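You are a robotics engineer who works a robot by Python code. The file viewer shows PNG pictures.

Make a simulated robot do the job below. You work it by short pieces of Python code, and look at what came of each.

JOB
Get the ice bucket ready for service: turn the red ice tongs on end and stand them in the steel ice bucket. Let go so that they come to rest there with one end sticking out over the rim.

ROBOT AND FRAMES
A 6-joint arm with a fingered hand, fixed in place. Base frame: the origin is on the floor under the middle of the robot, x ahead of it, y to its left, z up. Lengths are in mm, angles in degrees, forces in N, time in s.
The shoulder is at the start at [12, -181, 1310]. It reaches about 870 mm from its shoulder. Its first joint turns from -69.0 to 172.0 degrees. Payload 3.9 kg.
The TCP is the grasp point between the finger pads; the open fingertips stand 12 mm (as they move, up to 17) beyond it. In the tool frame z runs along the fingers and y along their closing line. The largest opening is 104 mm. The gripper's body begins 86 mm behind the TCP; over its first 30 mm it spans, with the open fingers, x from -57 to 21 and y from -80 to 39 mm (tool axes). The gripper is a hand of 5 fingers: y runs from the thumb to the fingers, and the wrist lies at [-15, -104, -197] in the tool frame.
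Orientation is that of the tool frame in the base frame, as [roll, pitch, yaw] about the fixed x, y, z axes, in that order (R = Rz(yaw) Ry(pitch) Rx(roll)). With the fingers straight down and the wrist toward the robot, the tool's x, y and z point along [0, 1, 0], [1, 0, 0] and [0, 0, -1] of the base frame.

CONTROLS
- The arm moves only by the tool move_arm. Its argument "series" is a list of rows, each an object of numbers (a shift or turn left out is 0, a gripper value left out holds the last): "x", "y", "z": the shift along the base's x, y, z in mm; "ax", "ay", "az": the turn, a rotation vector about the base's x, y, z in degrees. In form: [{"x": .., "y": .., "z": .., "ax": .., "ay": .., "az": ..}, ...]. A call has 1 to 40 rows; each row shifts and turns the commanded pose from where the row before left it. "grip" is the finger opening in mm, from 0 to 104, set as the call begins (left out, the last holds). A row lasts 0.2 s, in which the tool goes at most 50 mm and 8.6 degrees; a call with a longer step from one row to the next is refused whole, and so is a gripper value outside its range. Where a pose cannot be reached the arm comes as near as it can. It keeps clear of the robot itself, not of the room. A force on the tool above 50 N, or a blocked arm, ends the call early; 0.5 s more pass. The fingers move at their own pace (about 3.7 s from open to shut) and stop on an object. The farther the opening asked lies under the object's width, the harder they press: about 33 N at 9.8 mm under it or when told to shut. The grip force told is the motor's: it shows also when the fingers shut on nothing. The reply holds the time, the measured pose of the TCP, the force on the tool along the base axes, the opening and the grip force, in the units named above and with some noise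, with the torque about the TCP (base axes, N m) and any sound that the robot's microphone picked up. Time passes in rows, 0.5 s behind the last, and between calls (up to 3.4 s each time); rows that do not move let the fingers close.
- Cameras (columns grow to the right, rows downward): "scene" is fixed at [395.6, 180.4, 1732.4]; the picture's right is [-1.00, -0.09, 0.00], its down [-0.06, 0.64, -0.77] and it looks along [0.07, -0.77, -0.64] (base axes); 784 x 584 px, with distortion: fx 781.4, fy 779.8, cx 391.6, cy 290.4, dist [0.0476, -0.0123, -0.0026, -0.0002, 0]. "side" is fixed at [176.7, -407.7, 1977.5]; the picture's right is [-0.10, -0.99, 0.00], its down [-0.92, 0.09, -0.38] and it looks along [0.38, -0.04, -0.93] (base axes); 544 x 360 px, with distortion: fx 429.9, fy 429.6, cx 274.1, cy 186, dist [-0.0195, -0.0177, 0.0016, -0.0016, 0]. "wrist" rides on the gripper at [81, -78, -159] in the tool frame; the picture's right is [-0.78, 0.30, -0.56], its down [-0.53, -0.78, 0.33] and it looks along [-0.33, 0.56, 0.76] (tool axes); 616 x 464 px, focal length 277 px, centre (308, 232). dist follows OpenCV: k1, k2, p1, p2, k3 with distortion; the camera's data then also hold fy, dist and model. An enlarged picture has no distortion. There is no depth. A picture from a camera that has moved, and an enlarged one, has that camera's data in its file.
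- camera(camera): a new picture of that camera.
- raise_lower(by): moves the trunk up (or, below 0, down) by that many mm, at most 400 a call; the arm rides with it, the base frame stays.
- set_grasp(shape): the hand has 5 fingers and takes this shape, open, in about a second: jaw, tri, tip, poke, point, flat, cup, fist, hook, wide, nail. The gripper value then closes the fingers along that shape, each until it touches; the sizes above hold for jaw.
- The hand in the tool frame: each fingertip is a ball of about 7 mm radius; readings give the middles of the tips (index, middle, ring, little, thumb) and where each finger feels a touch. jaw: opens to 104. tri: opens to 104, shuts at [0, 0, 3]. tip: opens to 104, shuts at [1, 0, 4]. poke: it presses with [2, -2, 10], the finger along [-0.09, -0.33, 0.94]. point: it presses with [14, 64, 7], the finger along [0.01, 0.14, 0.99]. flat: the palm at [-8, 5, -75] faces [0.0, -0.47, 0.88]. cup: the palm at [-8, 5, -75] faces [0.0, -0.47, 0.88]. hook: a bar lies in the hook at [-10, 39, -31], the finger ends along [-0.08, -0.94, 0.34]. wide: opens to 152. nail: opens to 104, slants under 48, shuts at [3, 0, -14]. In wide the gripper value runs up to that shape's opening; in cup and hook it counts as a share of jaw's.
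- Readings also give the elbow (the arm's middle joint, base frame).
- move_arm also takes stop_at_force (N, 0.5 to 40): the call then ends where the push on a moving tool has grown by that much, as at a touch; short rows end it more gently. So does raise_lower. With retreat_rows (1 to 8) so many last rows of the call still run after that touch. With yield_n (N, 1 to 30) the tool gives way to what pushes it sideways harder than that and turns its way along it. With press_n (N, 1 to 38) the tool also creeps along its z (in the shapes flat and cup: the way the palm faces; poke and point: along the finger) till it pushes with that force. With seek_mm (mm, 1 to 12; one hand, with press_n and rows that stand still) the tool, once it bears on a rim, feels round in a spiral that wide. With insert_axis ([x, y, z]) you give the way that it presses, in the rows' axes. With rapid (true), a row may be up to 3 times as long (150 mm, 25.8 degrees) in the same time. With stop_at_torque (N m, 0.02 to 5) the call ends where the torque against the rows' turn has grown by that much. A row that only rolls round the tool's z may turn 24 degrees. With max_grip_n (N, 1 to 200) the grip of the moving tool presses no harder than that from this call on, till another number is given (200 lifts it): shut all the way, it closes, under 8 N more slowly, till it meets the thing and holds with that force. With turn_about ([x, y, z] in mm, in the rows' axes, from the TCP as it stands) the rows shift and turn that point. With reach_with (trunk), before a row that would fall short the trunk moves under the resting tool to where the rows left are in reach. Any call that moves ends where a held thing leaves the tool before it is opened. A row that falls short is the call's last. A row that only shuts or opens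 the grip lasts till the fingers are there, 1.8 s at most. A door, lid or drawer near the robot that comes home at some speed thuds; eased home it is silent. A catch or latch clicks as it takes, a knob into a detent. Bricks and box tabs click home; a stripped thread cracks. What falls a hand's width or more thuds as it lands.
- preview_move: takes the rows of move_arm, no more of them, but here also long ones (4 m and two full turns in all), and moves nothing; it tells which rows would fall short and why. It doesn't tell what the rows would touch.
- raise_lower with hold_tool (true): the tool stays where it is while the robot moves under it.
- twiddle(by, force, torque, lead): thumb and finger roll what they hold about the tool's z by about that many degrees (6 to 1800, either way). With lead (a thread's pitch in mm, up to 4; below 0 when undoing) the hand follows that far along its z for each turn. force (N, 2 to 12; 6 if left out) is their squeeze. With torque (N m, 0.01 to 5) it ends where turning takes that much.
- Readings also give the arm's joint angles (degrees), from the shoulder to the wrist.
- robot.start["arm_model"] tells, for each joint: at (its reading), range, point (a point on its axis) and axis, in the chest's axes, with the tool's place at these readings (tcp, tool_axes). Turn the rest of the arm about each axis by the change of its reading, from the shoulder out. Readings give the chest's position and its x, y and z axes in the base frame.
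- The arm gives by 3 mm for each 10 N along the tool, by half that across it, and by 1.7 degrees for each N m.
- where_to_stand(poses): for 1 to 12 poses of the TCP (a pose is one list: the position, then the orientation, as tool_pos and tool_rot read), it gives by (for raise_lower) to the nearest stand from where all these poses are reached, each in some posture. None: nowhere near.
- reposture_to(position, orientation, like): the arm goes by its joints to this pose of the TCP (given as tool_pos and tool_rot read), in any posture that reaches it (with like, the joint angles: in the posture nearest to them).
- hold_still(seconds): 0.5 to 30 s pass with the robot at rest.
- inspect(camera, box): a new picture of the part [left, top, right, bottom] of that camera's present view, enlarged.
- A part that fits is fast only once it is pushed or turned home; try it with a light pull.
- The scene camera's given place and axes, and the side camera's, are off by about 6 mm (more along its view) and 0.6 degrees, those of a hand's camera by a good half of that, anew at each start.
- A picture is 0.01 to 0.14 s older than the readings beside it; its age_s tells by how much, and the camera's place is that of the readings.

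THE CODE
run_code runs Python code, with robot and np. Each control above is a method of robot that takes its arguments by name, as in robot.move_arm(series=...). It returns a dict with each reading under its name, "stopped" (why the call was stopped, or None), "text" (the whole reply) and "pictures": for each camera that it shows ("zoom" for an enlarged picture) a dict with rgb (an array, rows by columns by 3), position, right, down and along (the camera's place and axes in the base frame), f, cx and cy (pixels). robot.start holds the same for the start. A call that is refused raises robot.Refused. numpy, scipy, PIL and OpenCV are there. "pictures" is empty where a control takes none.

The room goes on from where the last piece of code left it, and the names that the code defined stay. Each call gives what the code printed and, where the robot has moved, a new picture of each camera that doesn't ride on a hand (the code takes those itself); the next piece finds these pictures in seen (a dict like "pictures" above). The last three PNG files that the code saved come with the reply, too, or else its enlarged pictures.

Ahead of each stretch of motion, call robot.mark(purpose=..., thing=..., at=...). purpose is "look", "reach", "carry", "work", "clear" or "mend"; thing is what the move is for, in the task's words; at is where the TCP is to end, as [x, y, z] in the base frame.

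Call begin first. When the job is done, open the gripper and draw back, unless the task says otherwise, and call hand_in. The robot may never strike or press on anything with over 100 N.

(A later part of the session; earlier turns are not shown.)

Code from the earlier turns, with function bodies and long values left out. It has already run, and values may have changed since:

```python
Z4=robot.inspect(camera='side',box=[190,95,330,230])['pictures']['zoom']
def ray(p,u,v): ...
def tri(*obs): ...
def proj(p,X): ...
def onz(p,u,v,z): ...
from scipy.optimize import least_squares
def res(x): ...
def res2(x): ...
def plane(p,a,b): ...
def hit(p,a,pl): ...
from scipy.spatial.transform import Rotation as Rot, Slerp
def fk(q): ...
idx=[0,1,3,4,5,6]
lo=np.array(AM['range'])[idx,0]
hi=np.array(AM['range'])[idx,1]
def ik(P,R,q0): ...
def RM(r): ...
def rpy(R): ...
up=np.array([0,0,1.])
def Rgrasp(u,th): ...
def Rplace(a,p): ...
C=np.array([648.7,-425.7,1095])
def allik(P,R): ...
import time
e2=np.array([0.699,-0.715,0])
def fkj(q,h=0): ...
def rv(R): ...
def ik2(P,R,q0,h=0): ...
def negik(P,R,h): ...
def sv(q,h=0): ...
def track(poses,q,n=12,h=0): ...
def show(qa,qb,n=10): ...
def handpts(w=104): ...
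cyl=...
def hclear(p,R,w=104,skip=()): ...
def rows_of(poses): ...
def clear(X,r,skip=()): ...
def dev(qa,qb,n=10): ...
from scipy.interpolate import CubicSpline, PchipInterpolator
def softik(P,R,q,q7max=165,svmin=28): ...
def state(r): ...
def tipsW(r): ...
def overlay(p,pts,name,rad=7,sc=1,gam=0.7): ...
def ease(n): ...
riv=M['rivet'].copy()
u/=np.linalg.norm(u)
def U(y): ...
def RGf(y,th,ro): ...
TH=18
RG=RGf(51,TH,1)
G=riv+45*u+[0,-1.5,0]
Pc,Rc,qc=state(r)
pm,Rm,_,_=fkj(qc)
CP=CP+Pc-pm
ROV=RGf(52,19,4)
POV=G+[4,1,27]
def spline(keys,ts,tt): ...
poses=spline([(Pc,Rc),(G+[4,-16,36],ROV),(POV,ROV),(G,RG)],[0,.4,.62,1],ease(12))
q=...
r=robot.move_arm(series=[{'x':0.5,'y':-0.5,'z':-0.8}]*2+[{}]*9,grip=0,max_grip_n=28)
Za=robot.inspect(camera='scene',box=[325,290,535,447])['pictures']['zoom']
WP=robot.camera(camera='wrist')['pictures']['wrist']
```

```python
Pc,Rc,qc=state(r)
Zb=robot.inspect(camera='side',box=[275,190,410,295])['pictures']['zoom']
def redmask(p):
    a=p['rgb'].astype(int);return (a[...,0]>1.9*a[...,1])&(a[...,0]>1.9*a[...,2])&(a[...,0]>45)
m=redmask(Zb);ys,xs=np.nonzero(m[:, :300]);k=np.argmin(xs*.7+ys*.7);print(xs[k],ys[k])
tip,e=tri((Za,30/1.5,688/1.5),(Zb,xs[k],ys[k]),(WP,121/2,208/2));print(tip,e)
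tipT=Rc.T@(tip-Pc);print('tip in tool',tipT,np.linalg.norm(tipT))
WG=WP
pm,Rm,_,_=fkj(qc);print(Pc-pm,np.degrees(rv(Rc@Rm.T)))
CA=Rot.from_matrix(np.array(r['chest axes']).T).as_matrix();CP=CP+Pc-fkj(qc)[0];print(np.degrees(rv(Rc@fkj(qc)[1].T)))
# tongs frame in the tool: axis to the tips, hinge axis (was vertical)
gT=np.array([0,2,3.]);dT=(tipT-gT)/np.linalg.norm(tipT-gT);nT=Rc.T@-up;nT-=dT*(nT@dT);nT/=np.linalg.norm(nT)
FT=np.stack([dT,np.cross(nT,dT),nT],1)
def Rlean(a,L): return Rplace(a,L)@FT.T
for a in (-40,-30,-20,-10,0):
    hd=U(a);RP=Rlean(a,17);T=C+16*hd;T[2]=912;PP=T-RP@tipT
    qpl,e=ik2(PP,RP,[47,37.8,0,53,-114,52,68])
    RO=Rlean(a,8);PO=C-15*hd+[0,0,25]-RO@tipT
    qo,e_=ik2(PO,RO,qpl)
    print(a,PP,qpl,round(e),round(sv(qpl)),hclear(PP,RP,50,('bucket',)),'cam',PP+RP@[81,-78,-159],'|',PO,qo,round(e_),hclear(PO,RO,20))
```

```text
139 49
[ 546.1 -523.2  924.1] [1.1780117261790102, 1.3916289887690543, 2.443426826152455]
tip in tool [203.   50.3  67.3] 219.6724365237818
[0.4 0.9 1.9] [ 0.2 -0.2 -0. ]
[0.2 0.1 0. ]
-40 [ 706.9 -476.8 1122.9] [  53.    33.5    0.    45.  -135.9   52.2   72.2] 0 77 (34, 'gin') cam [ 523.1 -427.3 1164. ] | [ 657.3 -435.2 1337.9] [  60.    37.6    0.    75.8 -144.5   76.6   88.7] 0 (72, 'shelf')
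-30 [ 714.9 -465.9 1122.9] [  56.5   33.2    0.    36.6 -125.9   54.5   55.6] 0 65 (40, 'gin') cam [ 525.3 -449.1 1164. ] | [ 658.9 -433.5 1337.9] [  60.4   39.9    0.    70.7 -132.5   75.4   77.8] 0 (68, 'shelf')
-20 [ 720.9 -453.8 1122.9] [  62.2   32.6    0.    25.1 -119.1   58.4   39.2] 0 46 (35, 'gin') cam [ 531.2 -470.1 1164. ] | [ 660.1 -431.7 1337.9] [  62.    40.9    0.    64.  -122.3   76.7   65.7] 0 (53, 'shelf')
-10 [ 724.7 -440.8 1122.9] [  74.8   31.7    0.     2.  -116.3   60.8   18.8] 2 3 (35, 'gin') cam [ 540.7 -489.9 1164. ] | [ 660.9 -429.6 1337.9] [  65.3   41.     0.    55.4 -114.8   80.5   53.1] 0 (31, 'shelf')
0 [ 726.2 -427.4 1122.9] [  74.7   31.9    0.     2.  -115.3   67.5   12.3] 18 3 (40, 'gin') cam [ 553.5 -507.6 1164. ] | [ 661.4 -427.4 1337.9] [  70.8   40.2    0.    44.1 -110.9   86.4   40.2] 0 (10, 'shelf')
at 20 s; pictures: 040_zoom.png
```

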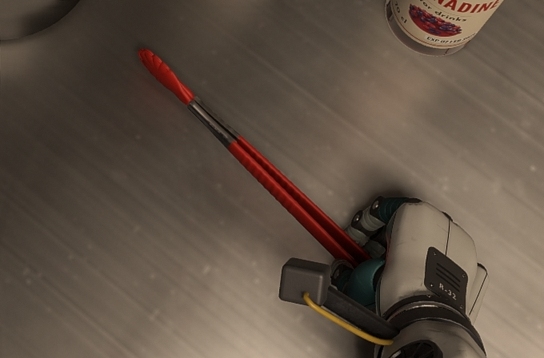

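```python
A_=-37;hd=U(A_)
RO=Rlean(A_,8);PO=C-10*hd+[0,0,22]-RO@tipT;qo,e=ik2(PO,RO,[60,38,0,74,-140,76,85]);print(PO,qo,e)
CY=np.array(list(cyl.values()))
def clr(X,rad):
    a=np.hypot(X[:,None,0]-CY[:,0],X[:,None,1]-CY[:,1])-CY[:,2];b=X[:,None,2]-CY[:,3]
    a=np.c_[a,745-X@e2];b=np.c_[b,1505-X[:,2]]
    d=np.where(np.maximum(a,b)>0,np.hypot(np.maximum(a,0),np.maximum(b,0)),np.maximum(a,b))
    return d.min(1)-rad
HP=np.array([x for x,_ in handpts(20)],float);HR=np.array([x for _,x in handpts(20)],float)
TPT=np.array([gT+(tipT-gT)*s for s in (-.3,.25,.5,.75,1)])
N=16
keys=[(Pc,Rc),(Pc+[60,30,130],Slerp([0,1],Rot.from_matrix([Rc,RO]))(.15).as_matrix()),(Pc+[170,120,320],Slerp([0,1],Rot.from_matrix([Rc,RO]))(.6).as_matrix()),(PO,RO)]
Q0=np.array([qc+(qo-qc)*t for t in np.linspace(0,1,N+1)]);Q0[:,0]+=15*np.sin(np.linspace(0,np.pi,N+1));Q0[:,1]+=10*np.sin(np.linspace(0,np.pi,N+1))
def cost(x):
    Q=Q0.copy();Q[1:-1,idx]=x.reshape(-1,6)
    F=[fkj(q) for q in Q];P=np.array([f[0] for f in F]);Tt=np.array([f[0]+f[1]@tipT for f in F])
    out=[np.diff(P,2,axis=0).ravel(),.25*np.diff(P,axis=0).ravel(),.6*np.diff(Tt,2,axis=0).ravel(),.2*np.diff(Tt,axis=0).ravel(),2*np.diff(Q,2,axis=0).ravel()]
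    for i in range(1,N):
        p,R,_,J=F[i]
        out+= [2*np.maximum(0,30-clr(p+TPT@R.T,10)),2*np.maximum(0,55-clr(p+HP@R.T,HR))]
        s_=np.linalg.svd(J,compute_uv=False)[-1]*np.sign(np.linalg.det(J))
        zz=924+min(18*i,80)
        out.append([3*max(0,36-s_),3*max(0,zz-Tt[i,2]),3*max(0,zz+3-p[2])])
    return np.concatenate(out)
h2=hi.copy();h2[5]=167
t=time.time();s=least_squares(cost,np.clip(Q0[1:-1,idx],lo+.1,h2-.1).ravel(),bounds=(np.tile(lo,N-1),np.tile(h2,N-1)),max_nfev=40);print(time.time()-t,s.cost)
Q=Q0.copy();Q[1:-1,idx]=s.x.reshape(-1,6)
for q in Q:
    p,R,pts,_=fkj(q);print(p,p+R@tipT,q,round(sv(q)),clr(p+TPT@R.T,10).min().round(),hclear(p,R,20),round(pts[3][2]))
poses=[fkj(q)[:2] for q in Q];poses[0]=(Pc,Rc)
RP=Rlean(A_,17);T=C+16*hd;T[2]=912;PP=T-RP@tipT
print(robot.preview_move(series=rows_of(poses+[(PP,RP)]))['text'])
```

```text
[ 661.8 -437.7 1334.9] [  60.2   38.2    0.    73.1 -140.8   75.1   84.8] 4.0990372275064023e-13
10.984474420547485 1243.3897905809736
[ 371.6 -656.6  927.6] [ 546.1 -523.2  924. ] [-14.9  67.6   0.   52.6 -70.9  29.6 166.9] 51 32.0 (96, 'pump') 1220
[ 379.4 -655.8  963. ] [ 531.8 -499.   941.8] [-10.4  71.3   0.   52.1 -75.   39.2 163.6] 42 28.0 (86, 'spout') 1240
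[ 389.8 -651.   997.6] [ 518.8 -476.8  962.1] [ -5.   73.6   0.   52.6 -79.8  47.  160.4] 37 30.0 (83, 'gren') 1254
[ 402.9 -643.  1031.6] [ 509.  -456.6  984.4] [  1.   74.8   0.   54.1 -84.8  53.4 157.5] 36 33.0 (67, 'gren') 1263
[ 417.8 -632.8 1065.6] [ 502.  -438.4 1007.4] [  7.1  75.2   0.   56.4 -89.4  58.6 154.6] 36 37.0 (56, 'gren') 1270
[ 434.2 -621.1 1099.5] [ 498.2 -422.6 1030.4] [ 13.4  75.    0.   59.1 -93.8  62.8 151.5] 38 41.0 (55, 'gren') 1273
[ 451.9 -608.6 1133.1] [ 498.  -409.5 1052.7] [ 19.7  74.    0.   61.8 -97.9  66.3 148.2] 42 42.0 (63, 'gren') 1274
[ 470.5 -595.3 1166.3] [ 501.1 -398.6 1073.5] [  26.    72.4    0.    64.3 -101.7   69.   144.4] 47 40.0 (79, 'gren') 1273
[ 489.7 -581.2 1198.6] [ 507.3 -389.7 1092.4] [  32.1   70.2    0.    66.6 -105.3   71.2  140.1] 53 36.0 (92, 'shelf') 1271
[ 509.4 -566.3 1229.6] [ 516.4 -383.  1108.8] [  37.9   67.5    0.    68.6 -108.8   72.9  135.4] 60 31.0 (77, 'shelf') 1268
[ 529.6 -550.5 1258.7] [ 528.5 -378.5 1122.1] [  43.2   64.3    0.    70.3 -112.4   74.2  130.1] 68 30.0 (68, 'shelf') 1266
[ 550.3 -534.1 1285. ] [ 543.6 -376.9 1131.7] [  48.    60.7    0.    71.6 -116.2   75.   124.2] 77 30.0 (64, 'shelf') 1263
[ 571.5 -516.8 1307.6] [ 561.2 -378.3 1137.5] [  52.1   56.7    0.    72.5 -120.2   75.5  117.7] 85 32.0 (64, 'shelf') 1262
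[ 593.2 -498.6 1325.6] [ 580.4 -382.7 1139.4] [  55.5   52.4    0.    73.1 -124.6   75.8  110.6] 94 34.0 (57, 'shelf') 1260
[ 615.4 -479.5 1337.5] [ 600.6 -390.5 1137.2] [  58.1   47.9    0.    73.3 -129.3   75.8  102.8] 103 32.0 (55, 'shelf') 1258
[ 638.3 -459.4 1341.7] [ 620.9 -402.4 1130.2] [  59.8   43.2    0.    73.2 -134.6   75.7   94.2] 111 25.0 (58, 'shelf') 1254
[ 661.8 -437.7 1334.9] [ 640.7 -419.7 1117. ] [  60.2   38.2    0.    73.1 -140.8   75.1   84.8] 118 12.0 (71, 'shelf') 1247
every row is in reach
fingertips at the last pose, as now bent (base frame): [[715.0, -461.0, 1111.0], [723.0, -468.0, 1126.0], [729.0, -470.0, 1141.0], [732.0, -465.0, 1160.0], [703.0, -481.0, 1121.0]]
at 20 s; pictures: scene, side
```

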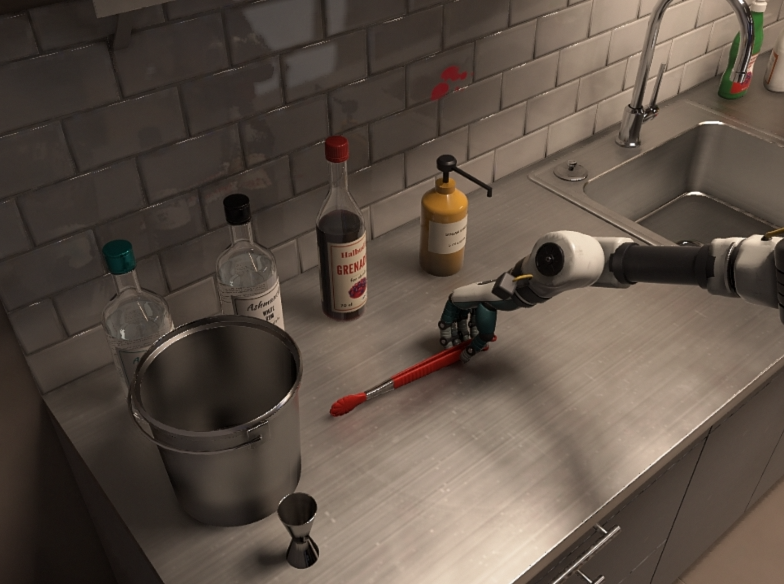

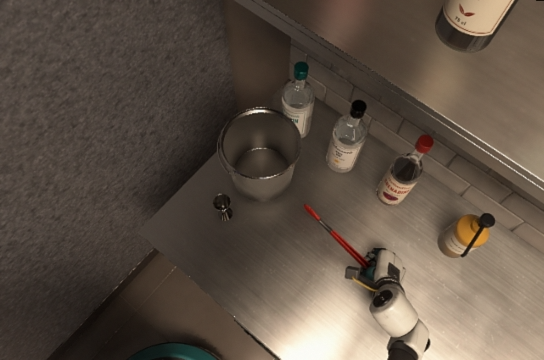

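```python
cs=CubicSpline(np.arange(N+1),Q,bc_type='natural')
robot.mark(purpose='carry',thing='red ice tongs',at=[float(v) for v in PP])
poses=[fkj(cs(t))[:2] for t in 7*ease(13)];poses[0]=(Pc,Rc)
rows=rows_of(poses)
def mx(rows): return max(np.linalg.norm([x['x'],x['y'],x['z']]) for x in rows),max(np.linalg.norm([x['ax'],x['ay'],x['az']]) for x in rows)
print(mx(rows))
r=robot.move_arm(series=rows);print(r['text']);print(poses[-1][0],rpy(poses[-1][1]));last=poses[-1]
WP=robot.camera(camera='wrist')['pictures']['wrist']
P,R,q=state(r);overlay(WP,[P+R@tipT],'c.png',rad=3,sc=2)
```

```text
(np.float64(31.022464111732), np.float64(5.931857741371333))
t: 23.6
tool_pos: [469.9, -594.7, 1166.4]
tool_rot: [177.9, 7.5, 97.0]
force: [0.3, 1.2, -0.8]
ft_torque: [-0.1, 0.05, 0.02]
width: 12.8
gripper_force: 27.8
shape: jaw
fingertips: [[5.3, 14.0, 3.2], [-11.2, 11.0, 3.5], [-26.5, 8.3, -1.4], [-43.4, 11.2, -12.2], [1.1, -10.8, 1.1]]
touch: [[6.0, 11.0, 3.2], [-10.2, 5.7, 3.4], [-24.5, 3.2, -1.2], -, [0.5, -6.4, 0.4]]
joint angles: [26.1, 72.4, 0.0, 64.5, -101.6, 69.5, 144.4]
elbow: [81.5, -497.7, 1274.6]
joints allow a turn about the tool's z of: [10.0, -50.0]
trunk travel left (down, up): [-455.0, 2.0]
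chest position: [-29.4, -6.3, 1351.6]
chest axes: [[1.0, 0.0, -0.0006], [0.0, 1.0, 0.0047], [0.0006, -0.0047, 1.0]]
[ 470.5 -595.3 1166.3] [177.7   8.   96.6]
at 24 s; pictures: scene, side, c.png
```

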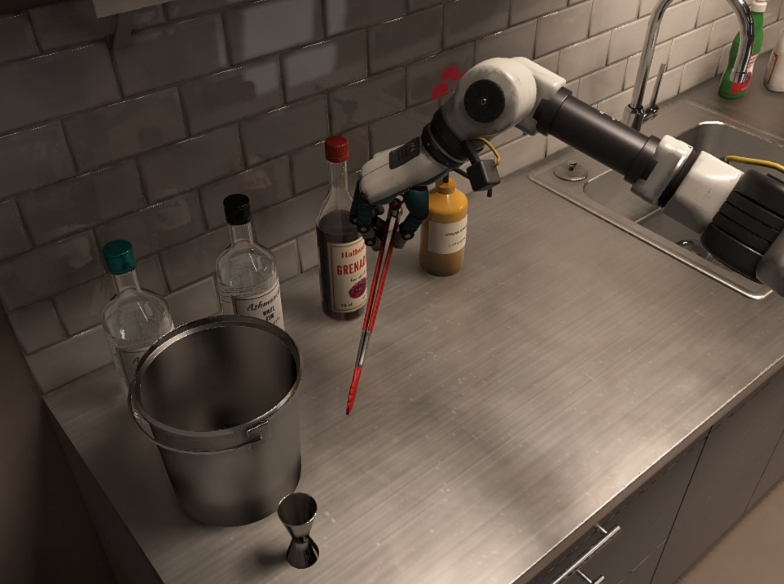

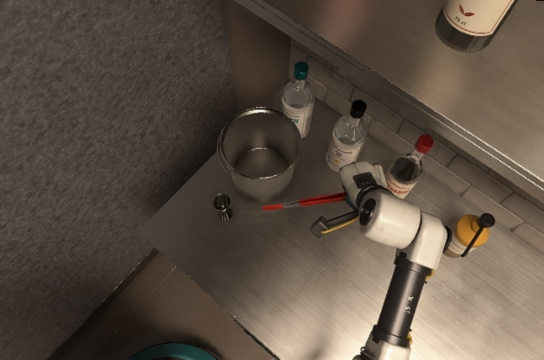

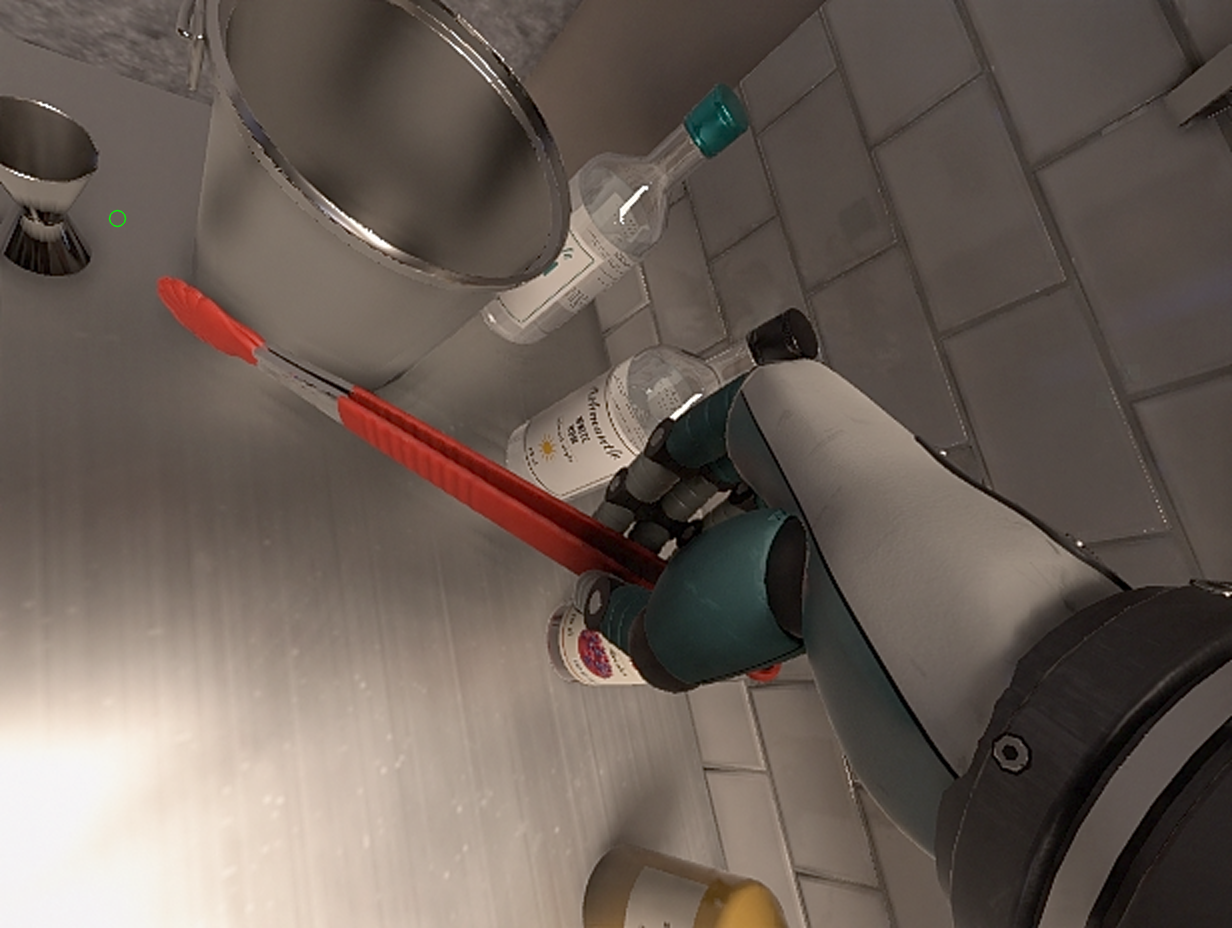

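```python
Pc,Rc,qc=state(r)
Za=robot.inspect(camera='scene',box=[240,185,550,420])['pictures']['zoom']
Zb=robot.inspect(camera='side',box=[245,160,385,252])['pictures']['zoom']
ys,xs=np.nonzero(redmask(Za));k=np.argmax(ys);a_=(xs[k],ys[k])
ys,xs=np.nonzero(redmask(Zb));k=np.argmin(xs);b_=(xs[k],ys[k])
tip,e=tri((Za,*a_),(Zb,*b_),(WP,160/2,281/2));print(a_,b_,tip,e)
tipT=Rc.T@(tip-Pc);print('tip in tool',tipT,np.linalg.norm(tipT),np.degrees(np.arctan2(tipT[2],tipT[0])))
Zc=robot.inspect(camera='scene',box=[330,175,460,272])['pictures']['zoom']
overlay(Zc,[],'a.png',sc=1.3)
dT=(tipT-gT)/np.linalg.norm(tipT-gT);nT=nT-dT*(nT@dT);nT/=np.linalg.norm(nT);FT=np.stack([dT,np.cross(nT,dT),nT],1)
for a in (-50,-37,-25):
  for L in (8,0,-8):
    hd=U(a);RP=Rlean(a,17);T=C+16*hd;T[2]=912;PP=T-RP@tipT
    qpl,e=ik2(PP,RP,[47,37.8,0,53,-114,52,68])
    RO=Rlean(a,L);PO=C-10*hd+[0,0,22]-RO@tipT
    qo,e_=ik2(PO,RO,qpl)
    print(a,L,PP,qpl,round(e),round(sv(qpl)),hclear(PP,RP,50,('bucket',)),'|',PO,qo,round(e_),hclear(PO,RO,20))
```

```text
(np.int64(275), np.int64(572)) (np.int64(65), np.int64(184)) [ 502.4 -412.3 1049.9] [1.2867251354791236, 0.922268234336833, 0.3653215716493389]
tip in tool [190.8  51.1  94.3] 218.84880409198522 26.30793490213558
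-50 8 [ 697.2 -486.1 1122. ] [  57.2   32.9    0.    43.  -146.3   57.6   87.1] 0 74 (24, 'gin') | [ 658.8 -440.4 1334.1] [  65.8   33.4    0.    71.2 -155.9   83.5   97.2] 0 (59, 'shelf')
-50 0 [ 697.2 -486.1 1122. ] [  57.2   32.9    0.    43.  -146.3   57.6   87.1] 0 74 (24, 'gin') | [ 639.2 -417.1 1335.8] [  58.    34.     0.    85.8 -157.9   83.   100.3] 0 (96, 'shelf')
-50 -8 [ 697.2 -486.1 1122. ] [  57.2   32.9    0.    43.  -146.3   57.6   87.1] 0 74 (24, 'gin') | [ 619.7 -393.8 1333.3] [  50.6   34.2    0.    98.1 -161.8   81.3  102.7] 0 (125, 'shelf')
-37 8 [ 709.5 -473.7 1122. ] [  62.    32.7    0.    31.8 -135.1   58.    66.6] 0 56 (36, 'gin') | [ 661.9 -437.8 1334.1] [  66.2   36.5    0.    66.  -141.9   81.7   84.7] 0 (54, 'shelf')
-37 0 [ 709.5 -473.7 1122. ] [  62.    32.7    0.    31.8 -135.1   58.    66.6] 0 56 (36, 'gin') | [ 637.6 -419.4 1335.8] [  56.6   39.8    0.    81.8 -140.1   78.5   89.8] 0 (89, 'shelf')
-37 -8 [ 709.5 -473.7 1122. ] [  62.    32.7    0.    31.8 -135.1   58.    66.6] 0 56 (36, 'gin') | [ 613.2 -401.1 1333.3] [  47.6   43.7    0.    94.9 -140.2   73.    95. ] 0 (127, 'shelf')
-25 8 [ 718.1 -460.  1122. ] [  71.1   31.9    0.    13.9 -128.2   59.2   45.4] 0 23 (36, 'gin') | [ 664.1 -434.8 1334.1] [  68.    38.     0.    58.8 -131.2   82.4   71.4] 0 (38, 'shelf')
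-25 0 [ 718.1 -460.  1122. ] [  71.1   31.9    0.    13.9 -128.2   59.2   45.4] 0 23 (36, 'gin') | [ 636.5 -421.9 1335.8] [  56.7   43.1    0.    75.4 -125.1   76.8   76.6] 0 (81, 'shelf')
-25 -8 [ 718.1 -460.  1122. ] [  71.1   31.9    0.    13.9 -128.2   59.2   45.4] 0 23 (36, 'gin') | [ 608.9 -409.  1333.3] [  45.5   49.8    0.    88.7 -120.6   67.    81.5] 0 (119, 'shelf')
at 24 s; pictures: a.png
```

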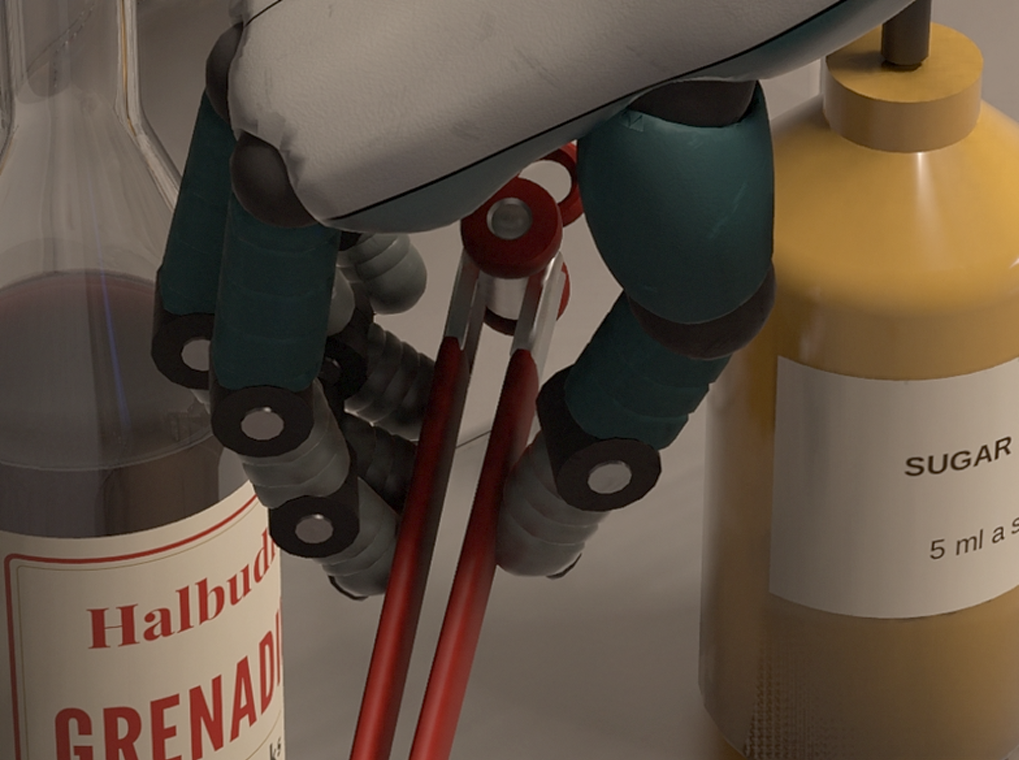

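```python
A_=-40;hd=U(A_)
RO=Rlean(A_,0);PO=C-12*hd+[0,0,22]-RO@tipT;qo,e=ik2(PO,RO,[57,38,0,82,-143,78,90]);print(PO,qo,e)
RP=Rlean(A_,17);T=C+16*hd;T[2]=912;PP=T-RP@tipT
sag=Rot.from_rotvec([0,-np.radians(12),0]).as_matrix()
TPT=np.array([gT+(tipT-gT)*s for s in (-.3,.25,.5,.75,1)]+[sag@tipT,sag@tipT*.75])
N=10
Q0=np.array([qc+(qo-qc)*t for t in np.linspace(0,1,N+1)]);Q0[:,0]+=8*np.sin(np.linspace(0,np.pi,N+1));Q0[:,1]+=4*np.sin(np.linspace(0,np.pi,N+1))
s=least_squares(cost,np.clip(Q0[1:-1,idx],lo+.1,h2-.1).ravel(),bounds=(np.tile(lo,N-1),np.tile(h2,N-1)),max_nfev=40)
Q=Q0.copy();Q[1:-1,idx]=s.x.reshape(-1,6)
for q in Q:
    p,R,pts,_=fkj(q);print(p,p+R@tipT,q,round(sv(q)),clr(p+TPT@R.T,10).min().round(),hclear(p,R,20))
cs=CubicSpline(np.arange(N+1),Q,bc_type='natural')
poses=[fkj(cs(t))[:2] for t in N*ease(17)];print(poses[0][0],last[0]);poses[0]=last
rows=rows_of(poses);print(mx(rows))
print(robot.preview_move(series=rows_of(poses+[(PP,RP)]))['text'])
```

```text
[ 636.4 -417.6 1335.8] [  56.6   38.8    0.    83.5 -144.    79.6   92.9] 4.0990372275064023e-13
[ 470.  -593.2 1166.7] [ 502.8 -411.3 1049.5] [  26.1   72.4    0.    64.5 -101.6   69.5  144.4] 47 32.0 (81, 'gren')
[ 479.3 -576.9 1200.8] [ 497.  -396.6 1078. ] [  32.2   71.     0.    66.  -103.    74.1  140.2] 50 33.0 (86, 'shelf')
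[ 488.6 -560.  1234.1] [ 493.4 -383.7 1104.5] [  38.2   69.2    0.    67.5 -104.6   78.2  135.9] 55 33.0 (68, 'shelf')
[ 499.  -542.8 1265.7] [ 493.4 -373.4 1127.2] [  44.    66.9    0.    69.  -106.4   81.5  131.6] 60 30.0 (57, 'shelf')
[ 511.5 -525.4 1294.2] [ 499.1 -366.8 1144. ] [  49.    64.1    0.    70.6 -108.9   83.8  127.2] 66 29.0 (55, 'shelf')
[ 527.3 -508.  1318.3] [ 512.5 -365.3 1153. ] [  53.1   60.9    0.    72.7 -112.4   84.8  122.5] 74 29.0 (58, 'shelf')
[ 546.  -490.5 1336.4] [ 532.7 -369.2 1154.8] [  56.    57.3    0.    75.2 -116.9   84.9  117.5] 82 33.0 (55, 'shelf')
[ 566.8 -472.9 1348.3] [ 557.5 -377.3 1151.6] [  57.8   53.3    0.    77.7 -122.5   84.3  112. ] 91 36.0 (56, 'shelf')
[ 589.1 -454.9 1352.9] [ 584.9 -388.7 1144.4] [  58.5   48.8    0.    80.  -128.8   83.2  106.1] 101 34.0 (64, 'shelf')
[ 612.5 -436.5 1349.3] [ 612.9 -402.5 1133.1] [  58.1   44.     0.    82.  -136.    81.6   99.7] 111 28.0 (75, 'shelf')
[ 636.4 -417.6 1335.8] [ 639.5 -418.  1117. ] [  56.6   38.8    0.    83.5 -144.    79.6   92.9] 122 12.0 (93, 'shelf')
[ 470.  -593.2 1166.7] [ 470.5 -595.3 1166.3]
(np.float64(30.089880206611895), np.float64(7.597068295093707))
every row is in reach
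fingertips at the last pose, as now bent (base frame): [[712.0, -465.0, 1112.0], [721.0, -472.0, 1124.0], [727.0, -477.0, 1139.0], [734.0, -472.0, 1157.0], [700.0, -485.0, 1121.0]]
at 24 s; pictures: scene, side
```

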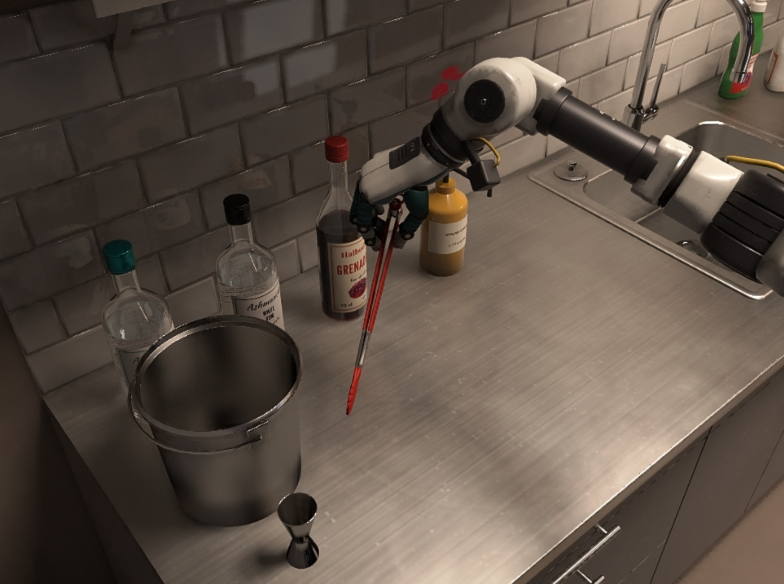

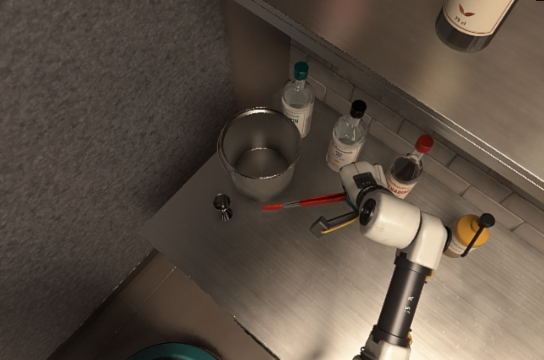

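```python
robot.mark(purpose='carry',thing='red ice tongs',at=[float(v) for v in PP])
r=robot.move_arm(series=rows);print(r['text']);last=poses[-1];print(last[0],rpy(last[1]))
WP=robot.camera(camera='wrist')['pictures']['wrist']
Pc,Rc,qc=state(r)
rimp=[C+95*U(a) for a in range(0,360,15)]
overlay(WP,[Pc+Rc@tipT]+rimp,'c.png',rad=1.5,sc=2)
Za=robot.inspect(camera='scene',box=[20,100,420,450])['pictures']['zoom']
overlay(Za,[Pc+Rc@tipT]+rimp+list(tipsW(r)),'a.png',rad=2,sc=1.5)
```

```text
t: 27.5
tool_pos: [635.4, -417.2, 1333.8]
tool_rot: [-152.3, 60.9, 165.8]
force: [0.7, -0.5, -0.5]
ft_torque: [-0.03, 0.03, 0.01]
width: 12.2
gripper_force: 28.5
shape: jaw
fingertips: [[4.7, 12.0, 3.8], [-10.4, 9.8, 3.7], [-27.9, 7.6, -0.6], [-43.4, 11.2, -12.2], [-0.2, -11.4, 1.7]]
touch: [[5.4, 7.6, 3.1], [-10.3, 5.8, 3.0], [-27.6, 2.7, -0.6], -, [-1.5, -8.6, 2.2]]
joint angles: [56.5, 38.7, 0.0, 84.0, -144.2, 80.2, 93.3]
elbow: [239.0, -387.2, 1237.2]
joints allow a turn about the tool's z of: [50.0, -40.0]
trunk travel left (down, up): [-455.0, 2.0]
chest position: [-28.7, -5.4, 1352.0]
chest axes: [[1.0, 0.0, -0.0016], [0.0, 1.0, 0.0037], [0.0016, -0.0037, 1.0]]
[ 636.4 -417.6 1335.8] [-151.7   61.5  166.3]
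at 28 s; pictures: scene, side, c.png, a.png
```

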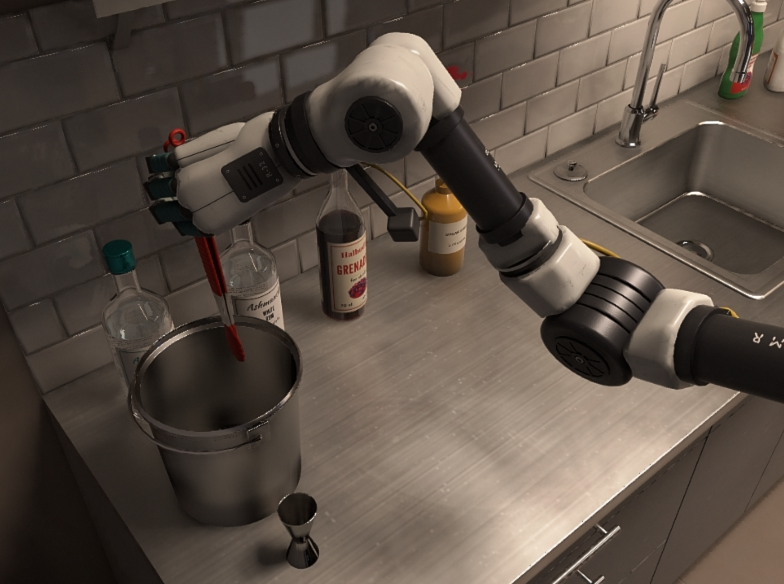

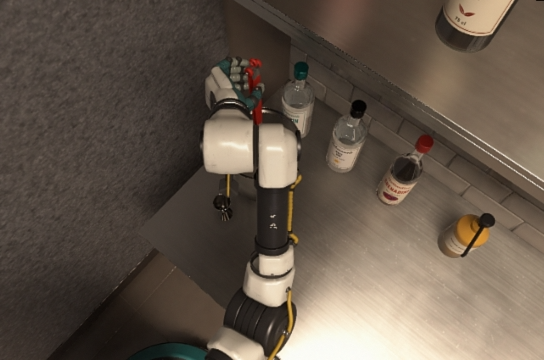

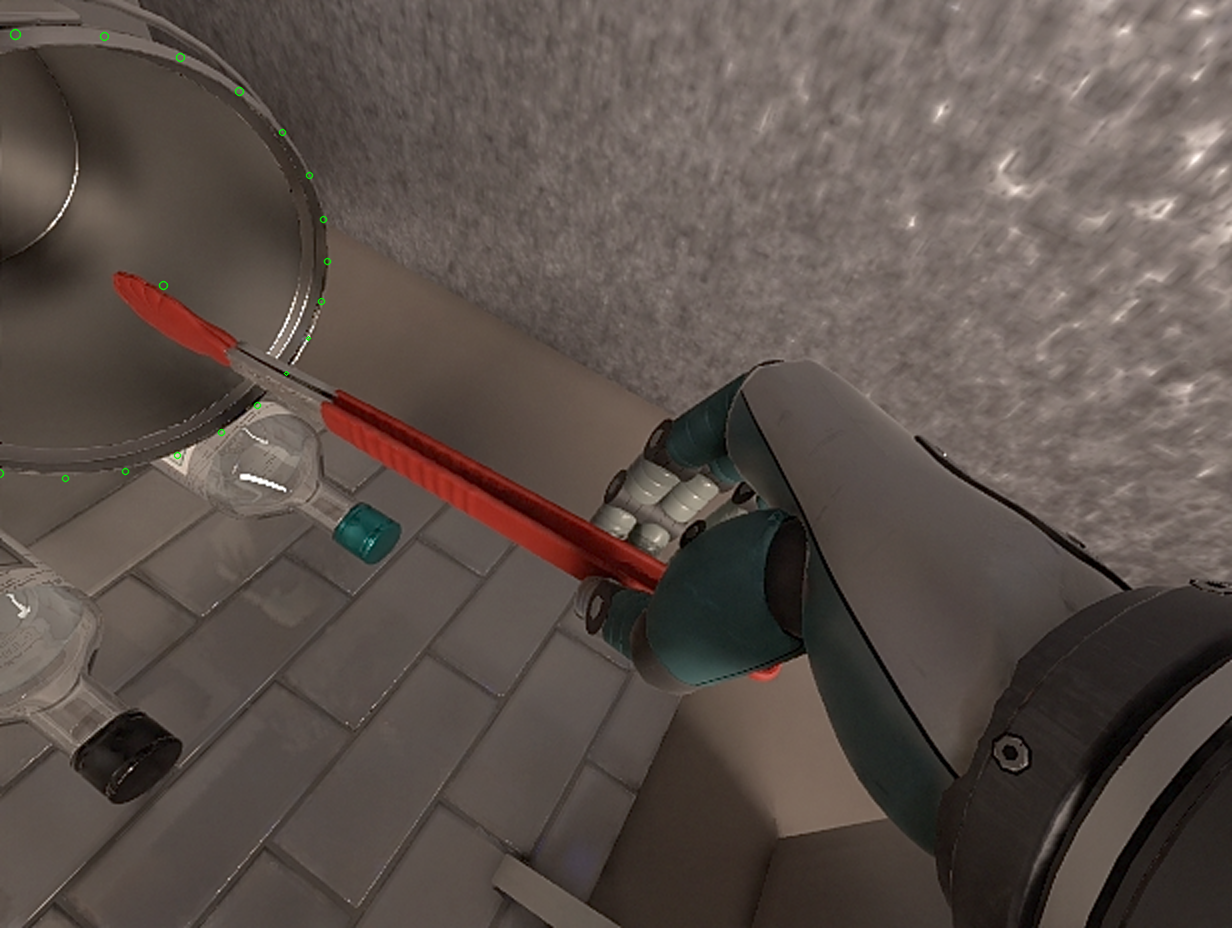

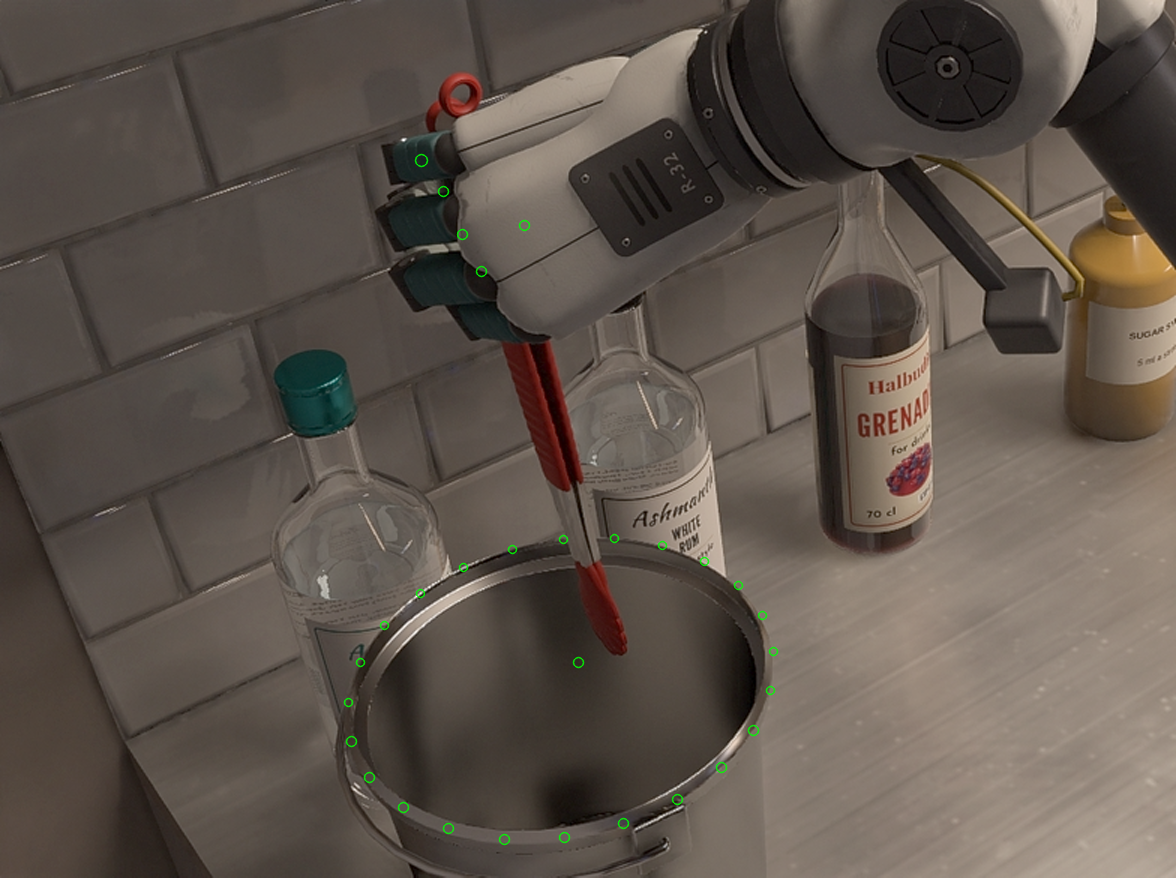

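```python
tip,e=tri((Za,622/1.5,655/1.5),(WP,115/2,273/2));print(tip,e)
tipT=Rc.T@(tip-Pc);print('tip in tool',tipT,np.linalg.norm(tipT),np.degrees(np.arctan2(tipT[2],tipT[0])))
gT=np.array([0,-0.5,3.]);dT=(tipT-gT)/np.linalg.norm(tipT-gT);nT=nT-dT*(nT@dT);nT/=np.linalg.norm(nT);FT=np.stack([dT,np.cross(nT,dT),nT],1)
# inner lip and floor of the bucket
def fitc(obs,x0):
    s=least_squares(lambda x:[np.linalg.norm(onz(p,a,b,x[2])[:2]-x[:2])-x[3] for p,a,b in obs],x0);return s.x,np.abs(s.fun).max()
print('lip',fitc([(WP,a/2,b/2) for a,b in [(100,50),(200,85),(280,170),(298,250),(270,345),(190,410),(100,441)]]+[(Za,a/1.5,b/1.5) for a,b in [(368,720),(400,645),(500,580),(660,572),(740,620)]]+[(Z4,a/2,b/2) for a,b in [(540,95),(420,135),(351,260),(700,150),(745,260)]],[649,-426,1085,86]))
print('floor',fitc([(WP,a/2,b/2) for a,b in [(40,52),(68,105),(77,165),(55,225),(10,257)]]+[(Z4,a/2,b/2) for a,b in [(550,281),(480,297),(415,360),(640,305),(692,360)]],[649,-426,912,78]))
CA=Rot.from_matrix(np.array(r['chest axes']).T).as_matrix();CP=CP+Pc-fkj(qc)[0]
for a in (-30,-35,-40):
    hd=U(a);RP=Rlean(a,17);T=C+[0,-1,0]+17*hd;T[2]=912;PP=T-RP@tipT
    q,e=ik2(PP,RP,qc);print(a,PP,q,e,sv(q),hclear(PP,RP,50,('bucket',)),(PP+HP@RP.T)[:,2]-HR)
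```

```text
[ 615.7 -416.3 1120.1] [0.6616860122938364, 0.6616860122938006]
tip in tool [196.1  36.9  78.9] 214.58199420780613 21.931570621112165
lip (array([ 647.3, -424.4, 1083.9,   87.3]), np.float64(4.5929140533016835))
floor (array([ 642. , -422. ,  925.4,   77.5]), np.float64(1.3424592245620204))
-30 [ 715.8 -464.6 1118. ] [  58.9   33.     0.    32.2 -124.5   55.6   56. ] 2.5421149729252077e-13 57.509055204016775 (40, 'gin') [1099.7 1112.2 1127.8 1151.  1110.6 1109.4 1158.4 1147.9 1186.5 1141.8
 1165.6 1217.6 1135.8]
-35 [ 712.2 -470.3 1118. ] [  56.5   33.2    0.    37.2 -128.6   54.    64.3] 5.115907697472721e-13 65.4642674435934 (39, 'gin') [1099.7 1112.2 1127.8 1151.  1110.6 1109.4 1158.4 1147.9 1186.5 1141.8
 1165.6 1217.6 1135.8]
-40 [ 708.2 -475.7 1118. ] [  54.6   33.4    0.    41.5 -133.4   52.9   72.6] 4.582862941503293e-13 71.89806770447237 (33, 'gin') [1099.7 1112.2 1127.8 1151.  1110.6 1109.4 1158.4 1147.9 1186.5 1141.8
 1165.6 1217.6 1135.8]
at 28 s; pictures: none, as the robot has not moved
```

```python
A_=-33;hd=U(A_);RP=Rlean(A_,17);T=C+[-.5,0,0]+16*hd;T[2]=912;PP=T-RP@tipT
tip0=last[0]+last[1]@tipT;T1=T+[0,0,22]
sl=Slerp([0,1],Rot.from_matrix([last[1],RP]))
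poses=[]
for t in ease(13):
    R=sl(t**1.3).as_matrix();poses.append((tip0+(T1-tip0)*t-R@tipT,R))
print([hclear(*x,20) for x in poses])
rows=rows_of(poses);print(mx(rows));pv=robot.preview_move(series=rows)['text'];print(pv)
assert pv.startswith('every row')
robot.mark(purpose='carry',thing='red ice tongs',at=[float(v) for v in PP])
r=robot.move_arm(series=rows);print(r['text']);last=poses[-1];print(last[0],rpy(last[1]))
WP=robot.camera(camera='wrist')['pictures']['wrist']
Pc,Rc,qc=state(r)
flo=[np.r_[(C+78*U(a))[:2],912] for a in range(0,360,20)]
overlay(WP,[Pc+Rc@tipT]+rimp+flo,'c.png',rad=1,sc=2)
Za=robot.inspect(camera='scene',box=[70,240,350,450])['pictures']['zoom']
overlay(Za,list(tipsW(r)),'a.png',rad=2,sc=1.5)
```

```text
[(93, 'shelf'), (94, 'shelf'), (98, 'shelf'), (104, 'shelf'), (112, 'shelf'), (115, 'shelf'), (115, 'gin'), (95, 'gin'), (77, 'gin'), (61, 'gin'), (49, 'gin'), (40, 'bucket'), (30, 'bucket'), (27, 'bucket')]
(np.float64(24.90857175080668), np.float64(1.8501472759121316))
every row is in reach
fingertips at the last pose, as now bent (base frame): [[716.0, -456.0, 1131.0], [725.0, -461.0, 1143.0], [732.0, -464.0, 1159.0], [736.0, -459.0, 1177.0], [708.0, -477.0, 1140.0]]
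t: 31.2
tool_pos: [711.8, -466.0, 1138.3]
tool_rot: [-164.8, 50.3, 162.2]
force: [-0.6, -0.2, -1.4]
ft_torque: [-0.04, 0.0, 0.02]
width: 12.6
gripper_force: 27.5
shape: jaw
fingertips: [[4.0, 12.7, 3.1], [-12.2, 10.2, 3.2], [-27.7, 7.0, -0.5], [-43.4, 11.2, -12.2], [-0.2, -11.4, 1.7]]
touch: [[5.2, 8.4, 2.6], [-11.4, 5.9, 3.2], [-26.9, 2.6, -1.3], -, [-2.3, -8.1, 1.2]]
joint angles: [58.1, 33.8, 0.0, 38.1, -128.6, 57.4, 63.8]
elbow: [260.5, -363.3, 1231.7]
joints allow a turn about the tool's z of: [60.0, -30.0]
trunk travel left (down, up): [-455.0, 2.0]
chest position: [-27.1, -4.3, 1351.3]
chest axes: [[1.0, 0.0, -0.002], [0.0, 1.0, 0.0037], [0.002, -0.0037, 1.0]]
[ 712.3 -466.6 1140. ] [-164.8   50.6  162.1]
at 31 s; pictures: scene, side, c.png, a.png
```

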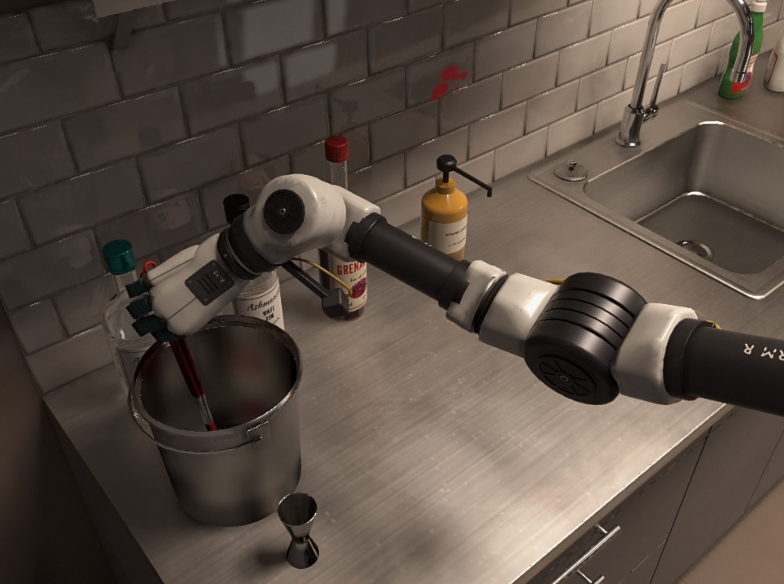

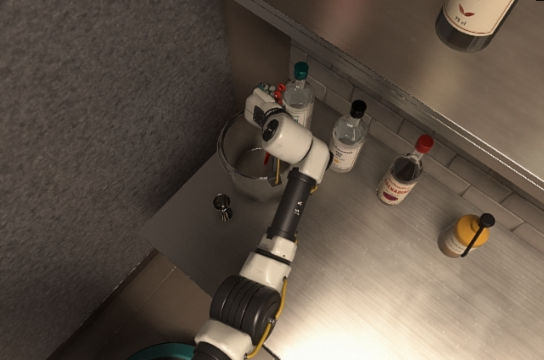

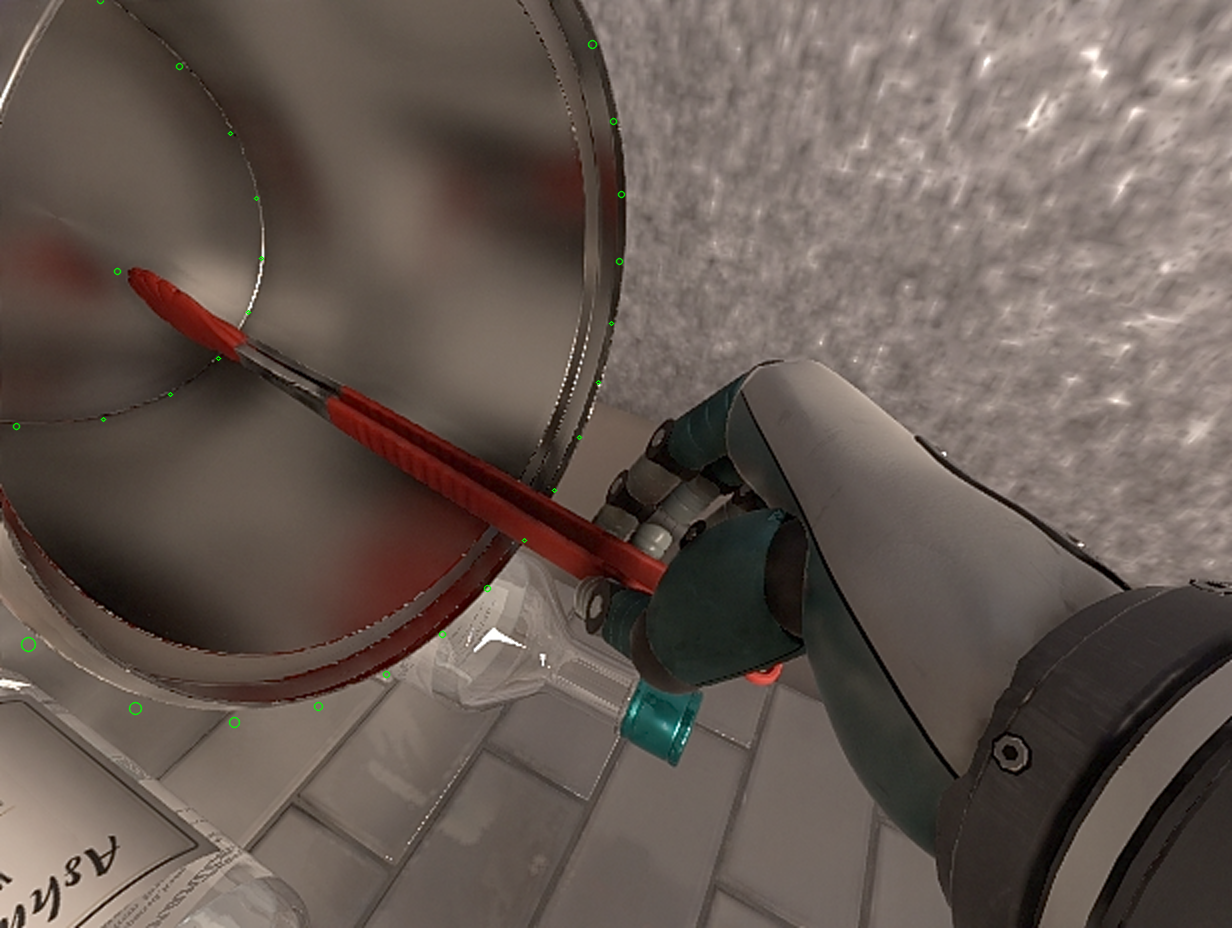

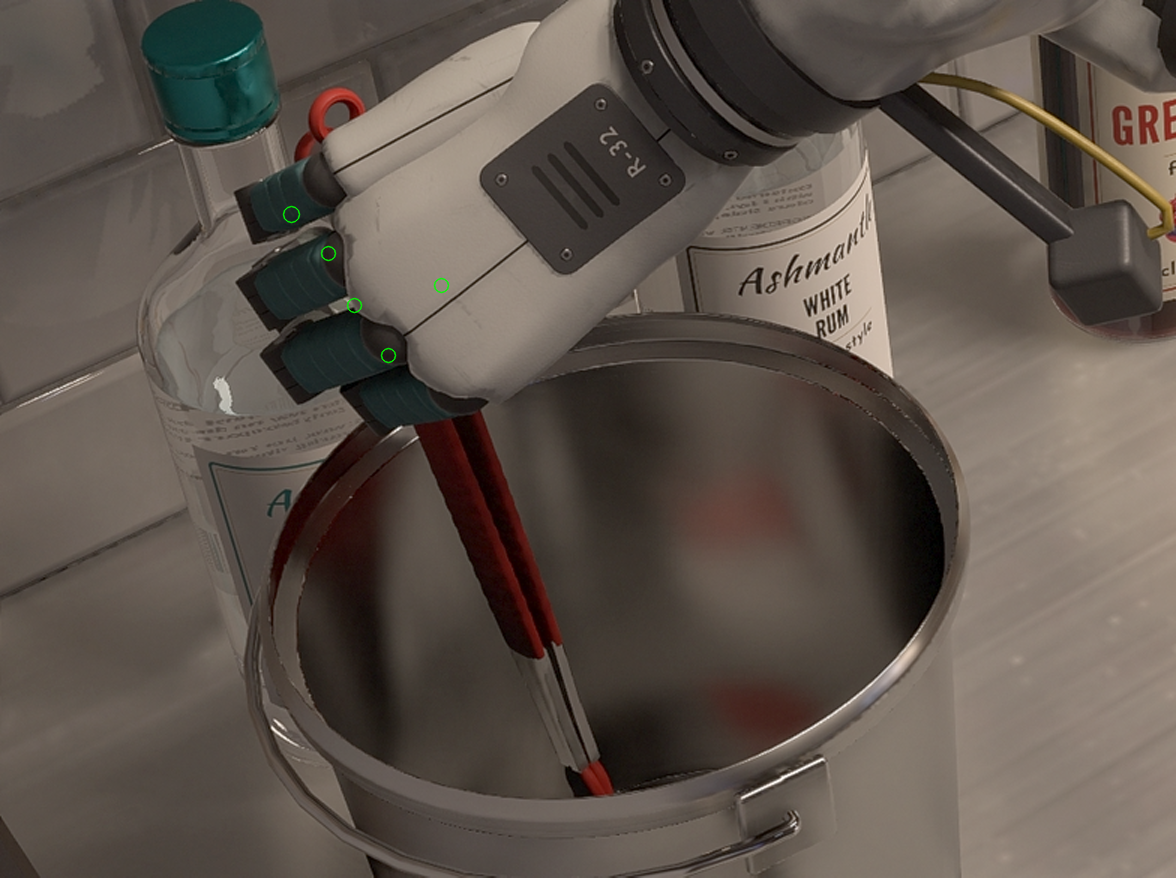

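```python
rows=[{'x':float(hd[0]*.6),'y':float(hd[1]*.6),'z':-3.5}]*4+[{'z':-1.3}]*8
r=robot.move_arm(series=rows,stop_at_force=2.0);print(r['text'],r['stopped'])
WP=robot.camera(camera='wrist')['pictures']['wrist']
Pc,Rc,qc=state(r);print(Pc+Rc@tipT,tipsW(r))
overlay(WP,[Pc+Rc@tipT]+rimp+flo,'c.png',rad=1,sc=2)
Za=robot.inspect(camera='scene',box=[70,240,350,450])['pictures']['zoom']
overlay(Za,rimp,'a.png',rad=1,sc=1.5)
```

```text
t: 32.8
tool_pos: [713.4, -468.0, 1127.8]
tool_rot: [-164.8, 50.3, 162.2]
force: [1.1, -0.1, -1.3]
ft_torque: [-0.03, 0.02, -0.01]
width: 12.6
gripper_force: 27.7
shape: jaw
fingertips: [[4.0, 12.7, 3.1], [-12.2, 10.2, 3.2], [-27.7, 7.0, -0.5], [-43.4, 11.2, -12.2], [-0.2, -11.4, 1.7]]
touch: [[5.5, 8.1, 2.7], [-11.6, 5.6, 2.8], [-26.7, 2.8, -0.3], -, [-2.4, -8.0, 2.2]]
joint angles: [58.1, 33.4, 0.0, 36.2, -127.9, 56.1, 62.2]
elbow: [258.6, -360.8, 1230.9]
joints allow a turn about the tool's z of: [60.0, -20.0]
trunk travel left (down, up): [-455.0, 2.0]
chest position: [-27.1, -4.3, 1351.2]
chest axes: [[1.0, 0.0, -0.002], [0.0, 1.0, 0.0037], [0.002, -0.0037, 1.0]]
stopped in row 6: the force on the tool changed by as much as was asked; the commanded pose now lies on the row's line, as far along as the tool got stopped in row 6: the force on the tool changed by as much as was asked; the commanded pose now lies on the row's line, as far along as the tool got
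[ 661.6 -435.7  922.1] [[ 719.1 -457.8 1120.7]
 [ 727.8 -463.2 1133.5]
 [ 733.3 -467.2 1148.2]
 [ 737.6 -461.1 1166.8]
 [ 709.  -478.6 1128.8]]
at 33 s; pictures: scene, side, c.png, a.png
```

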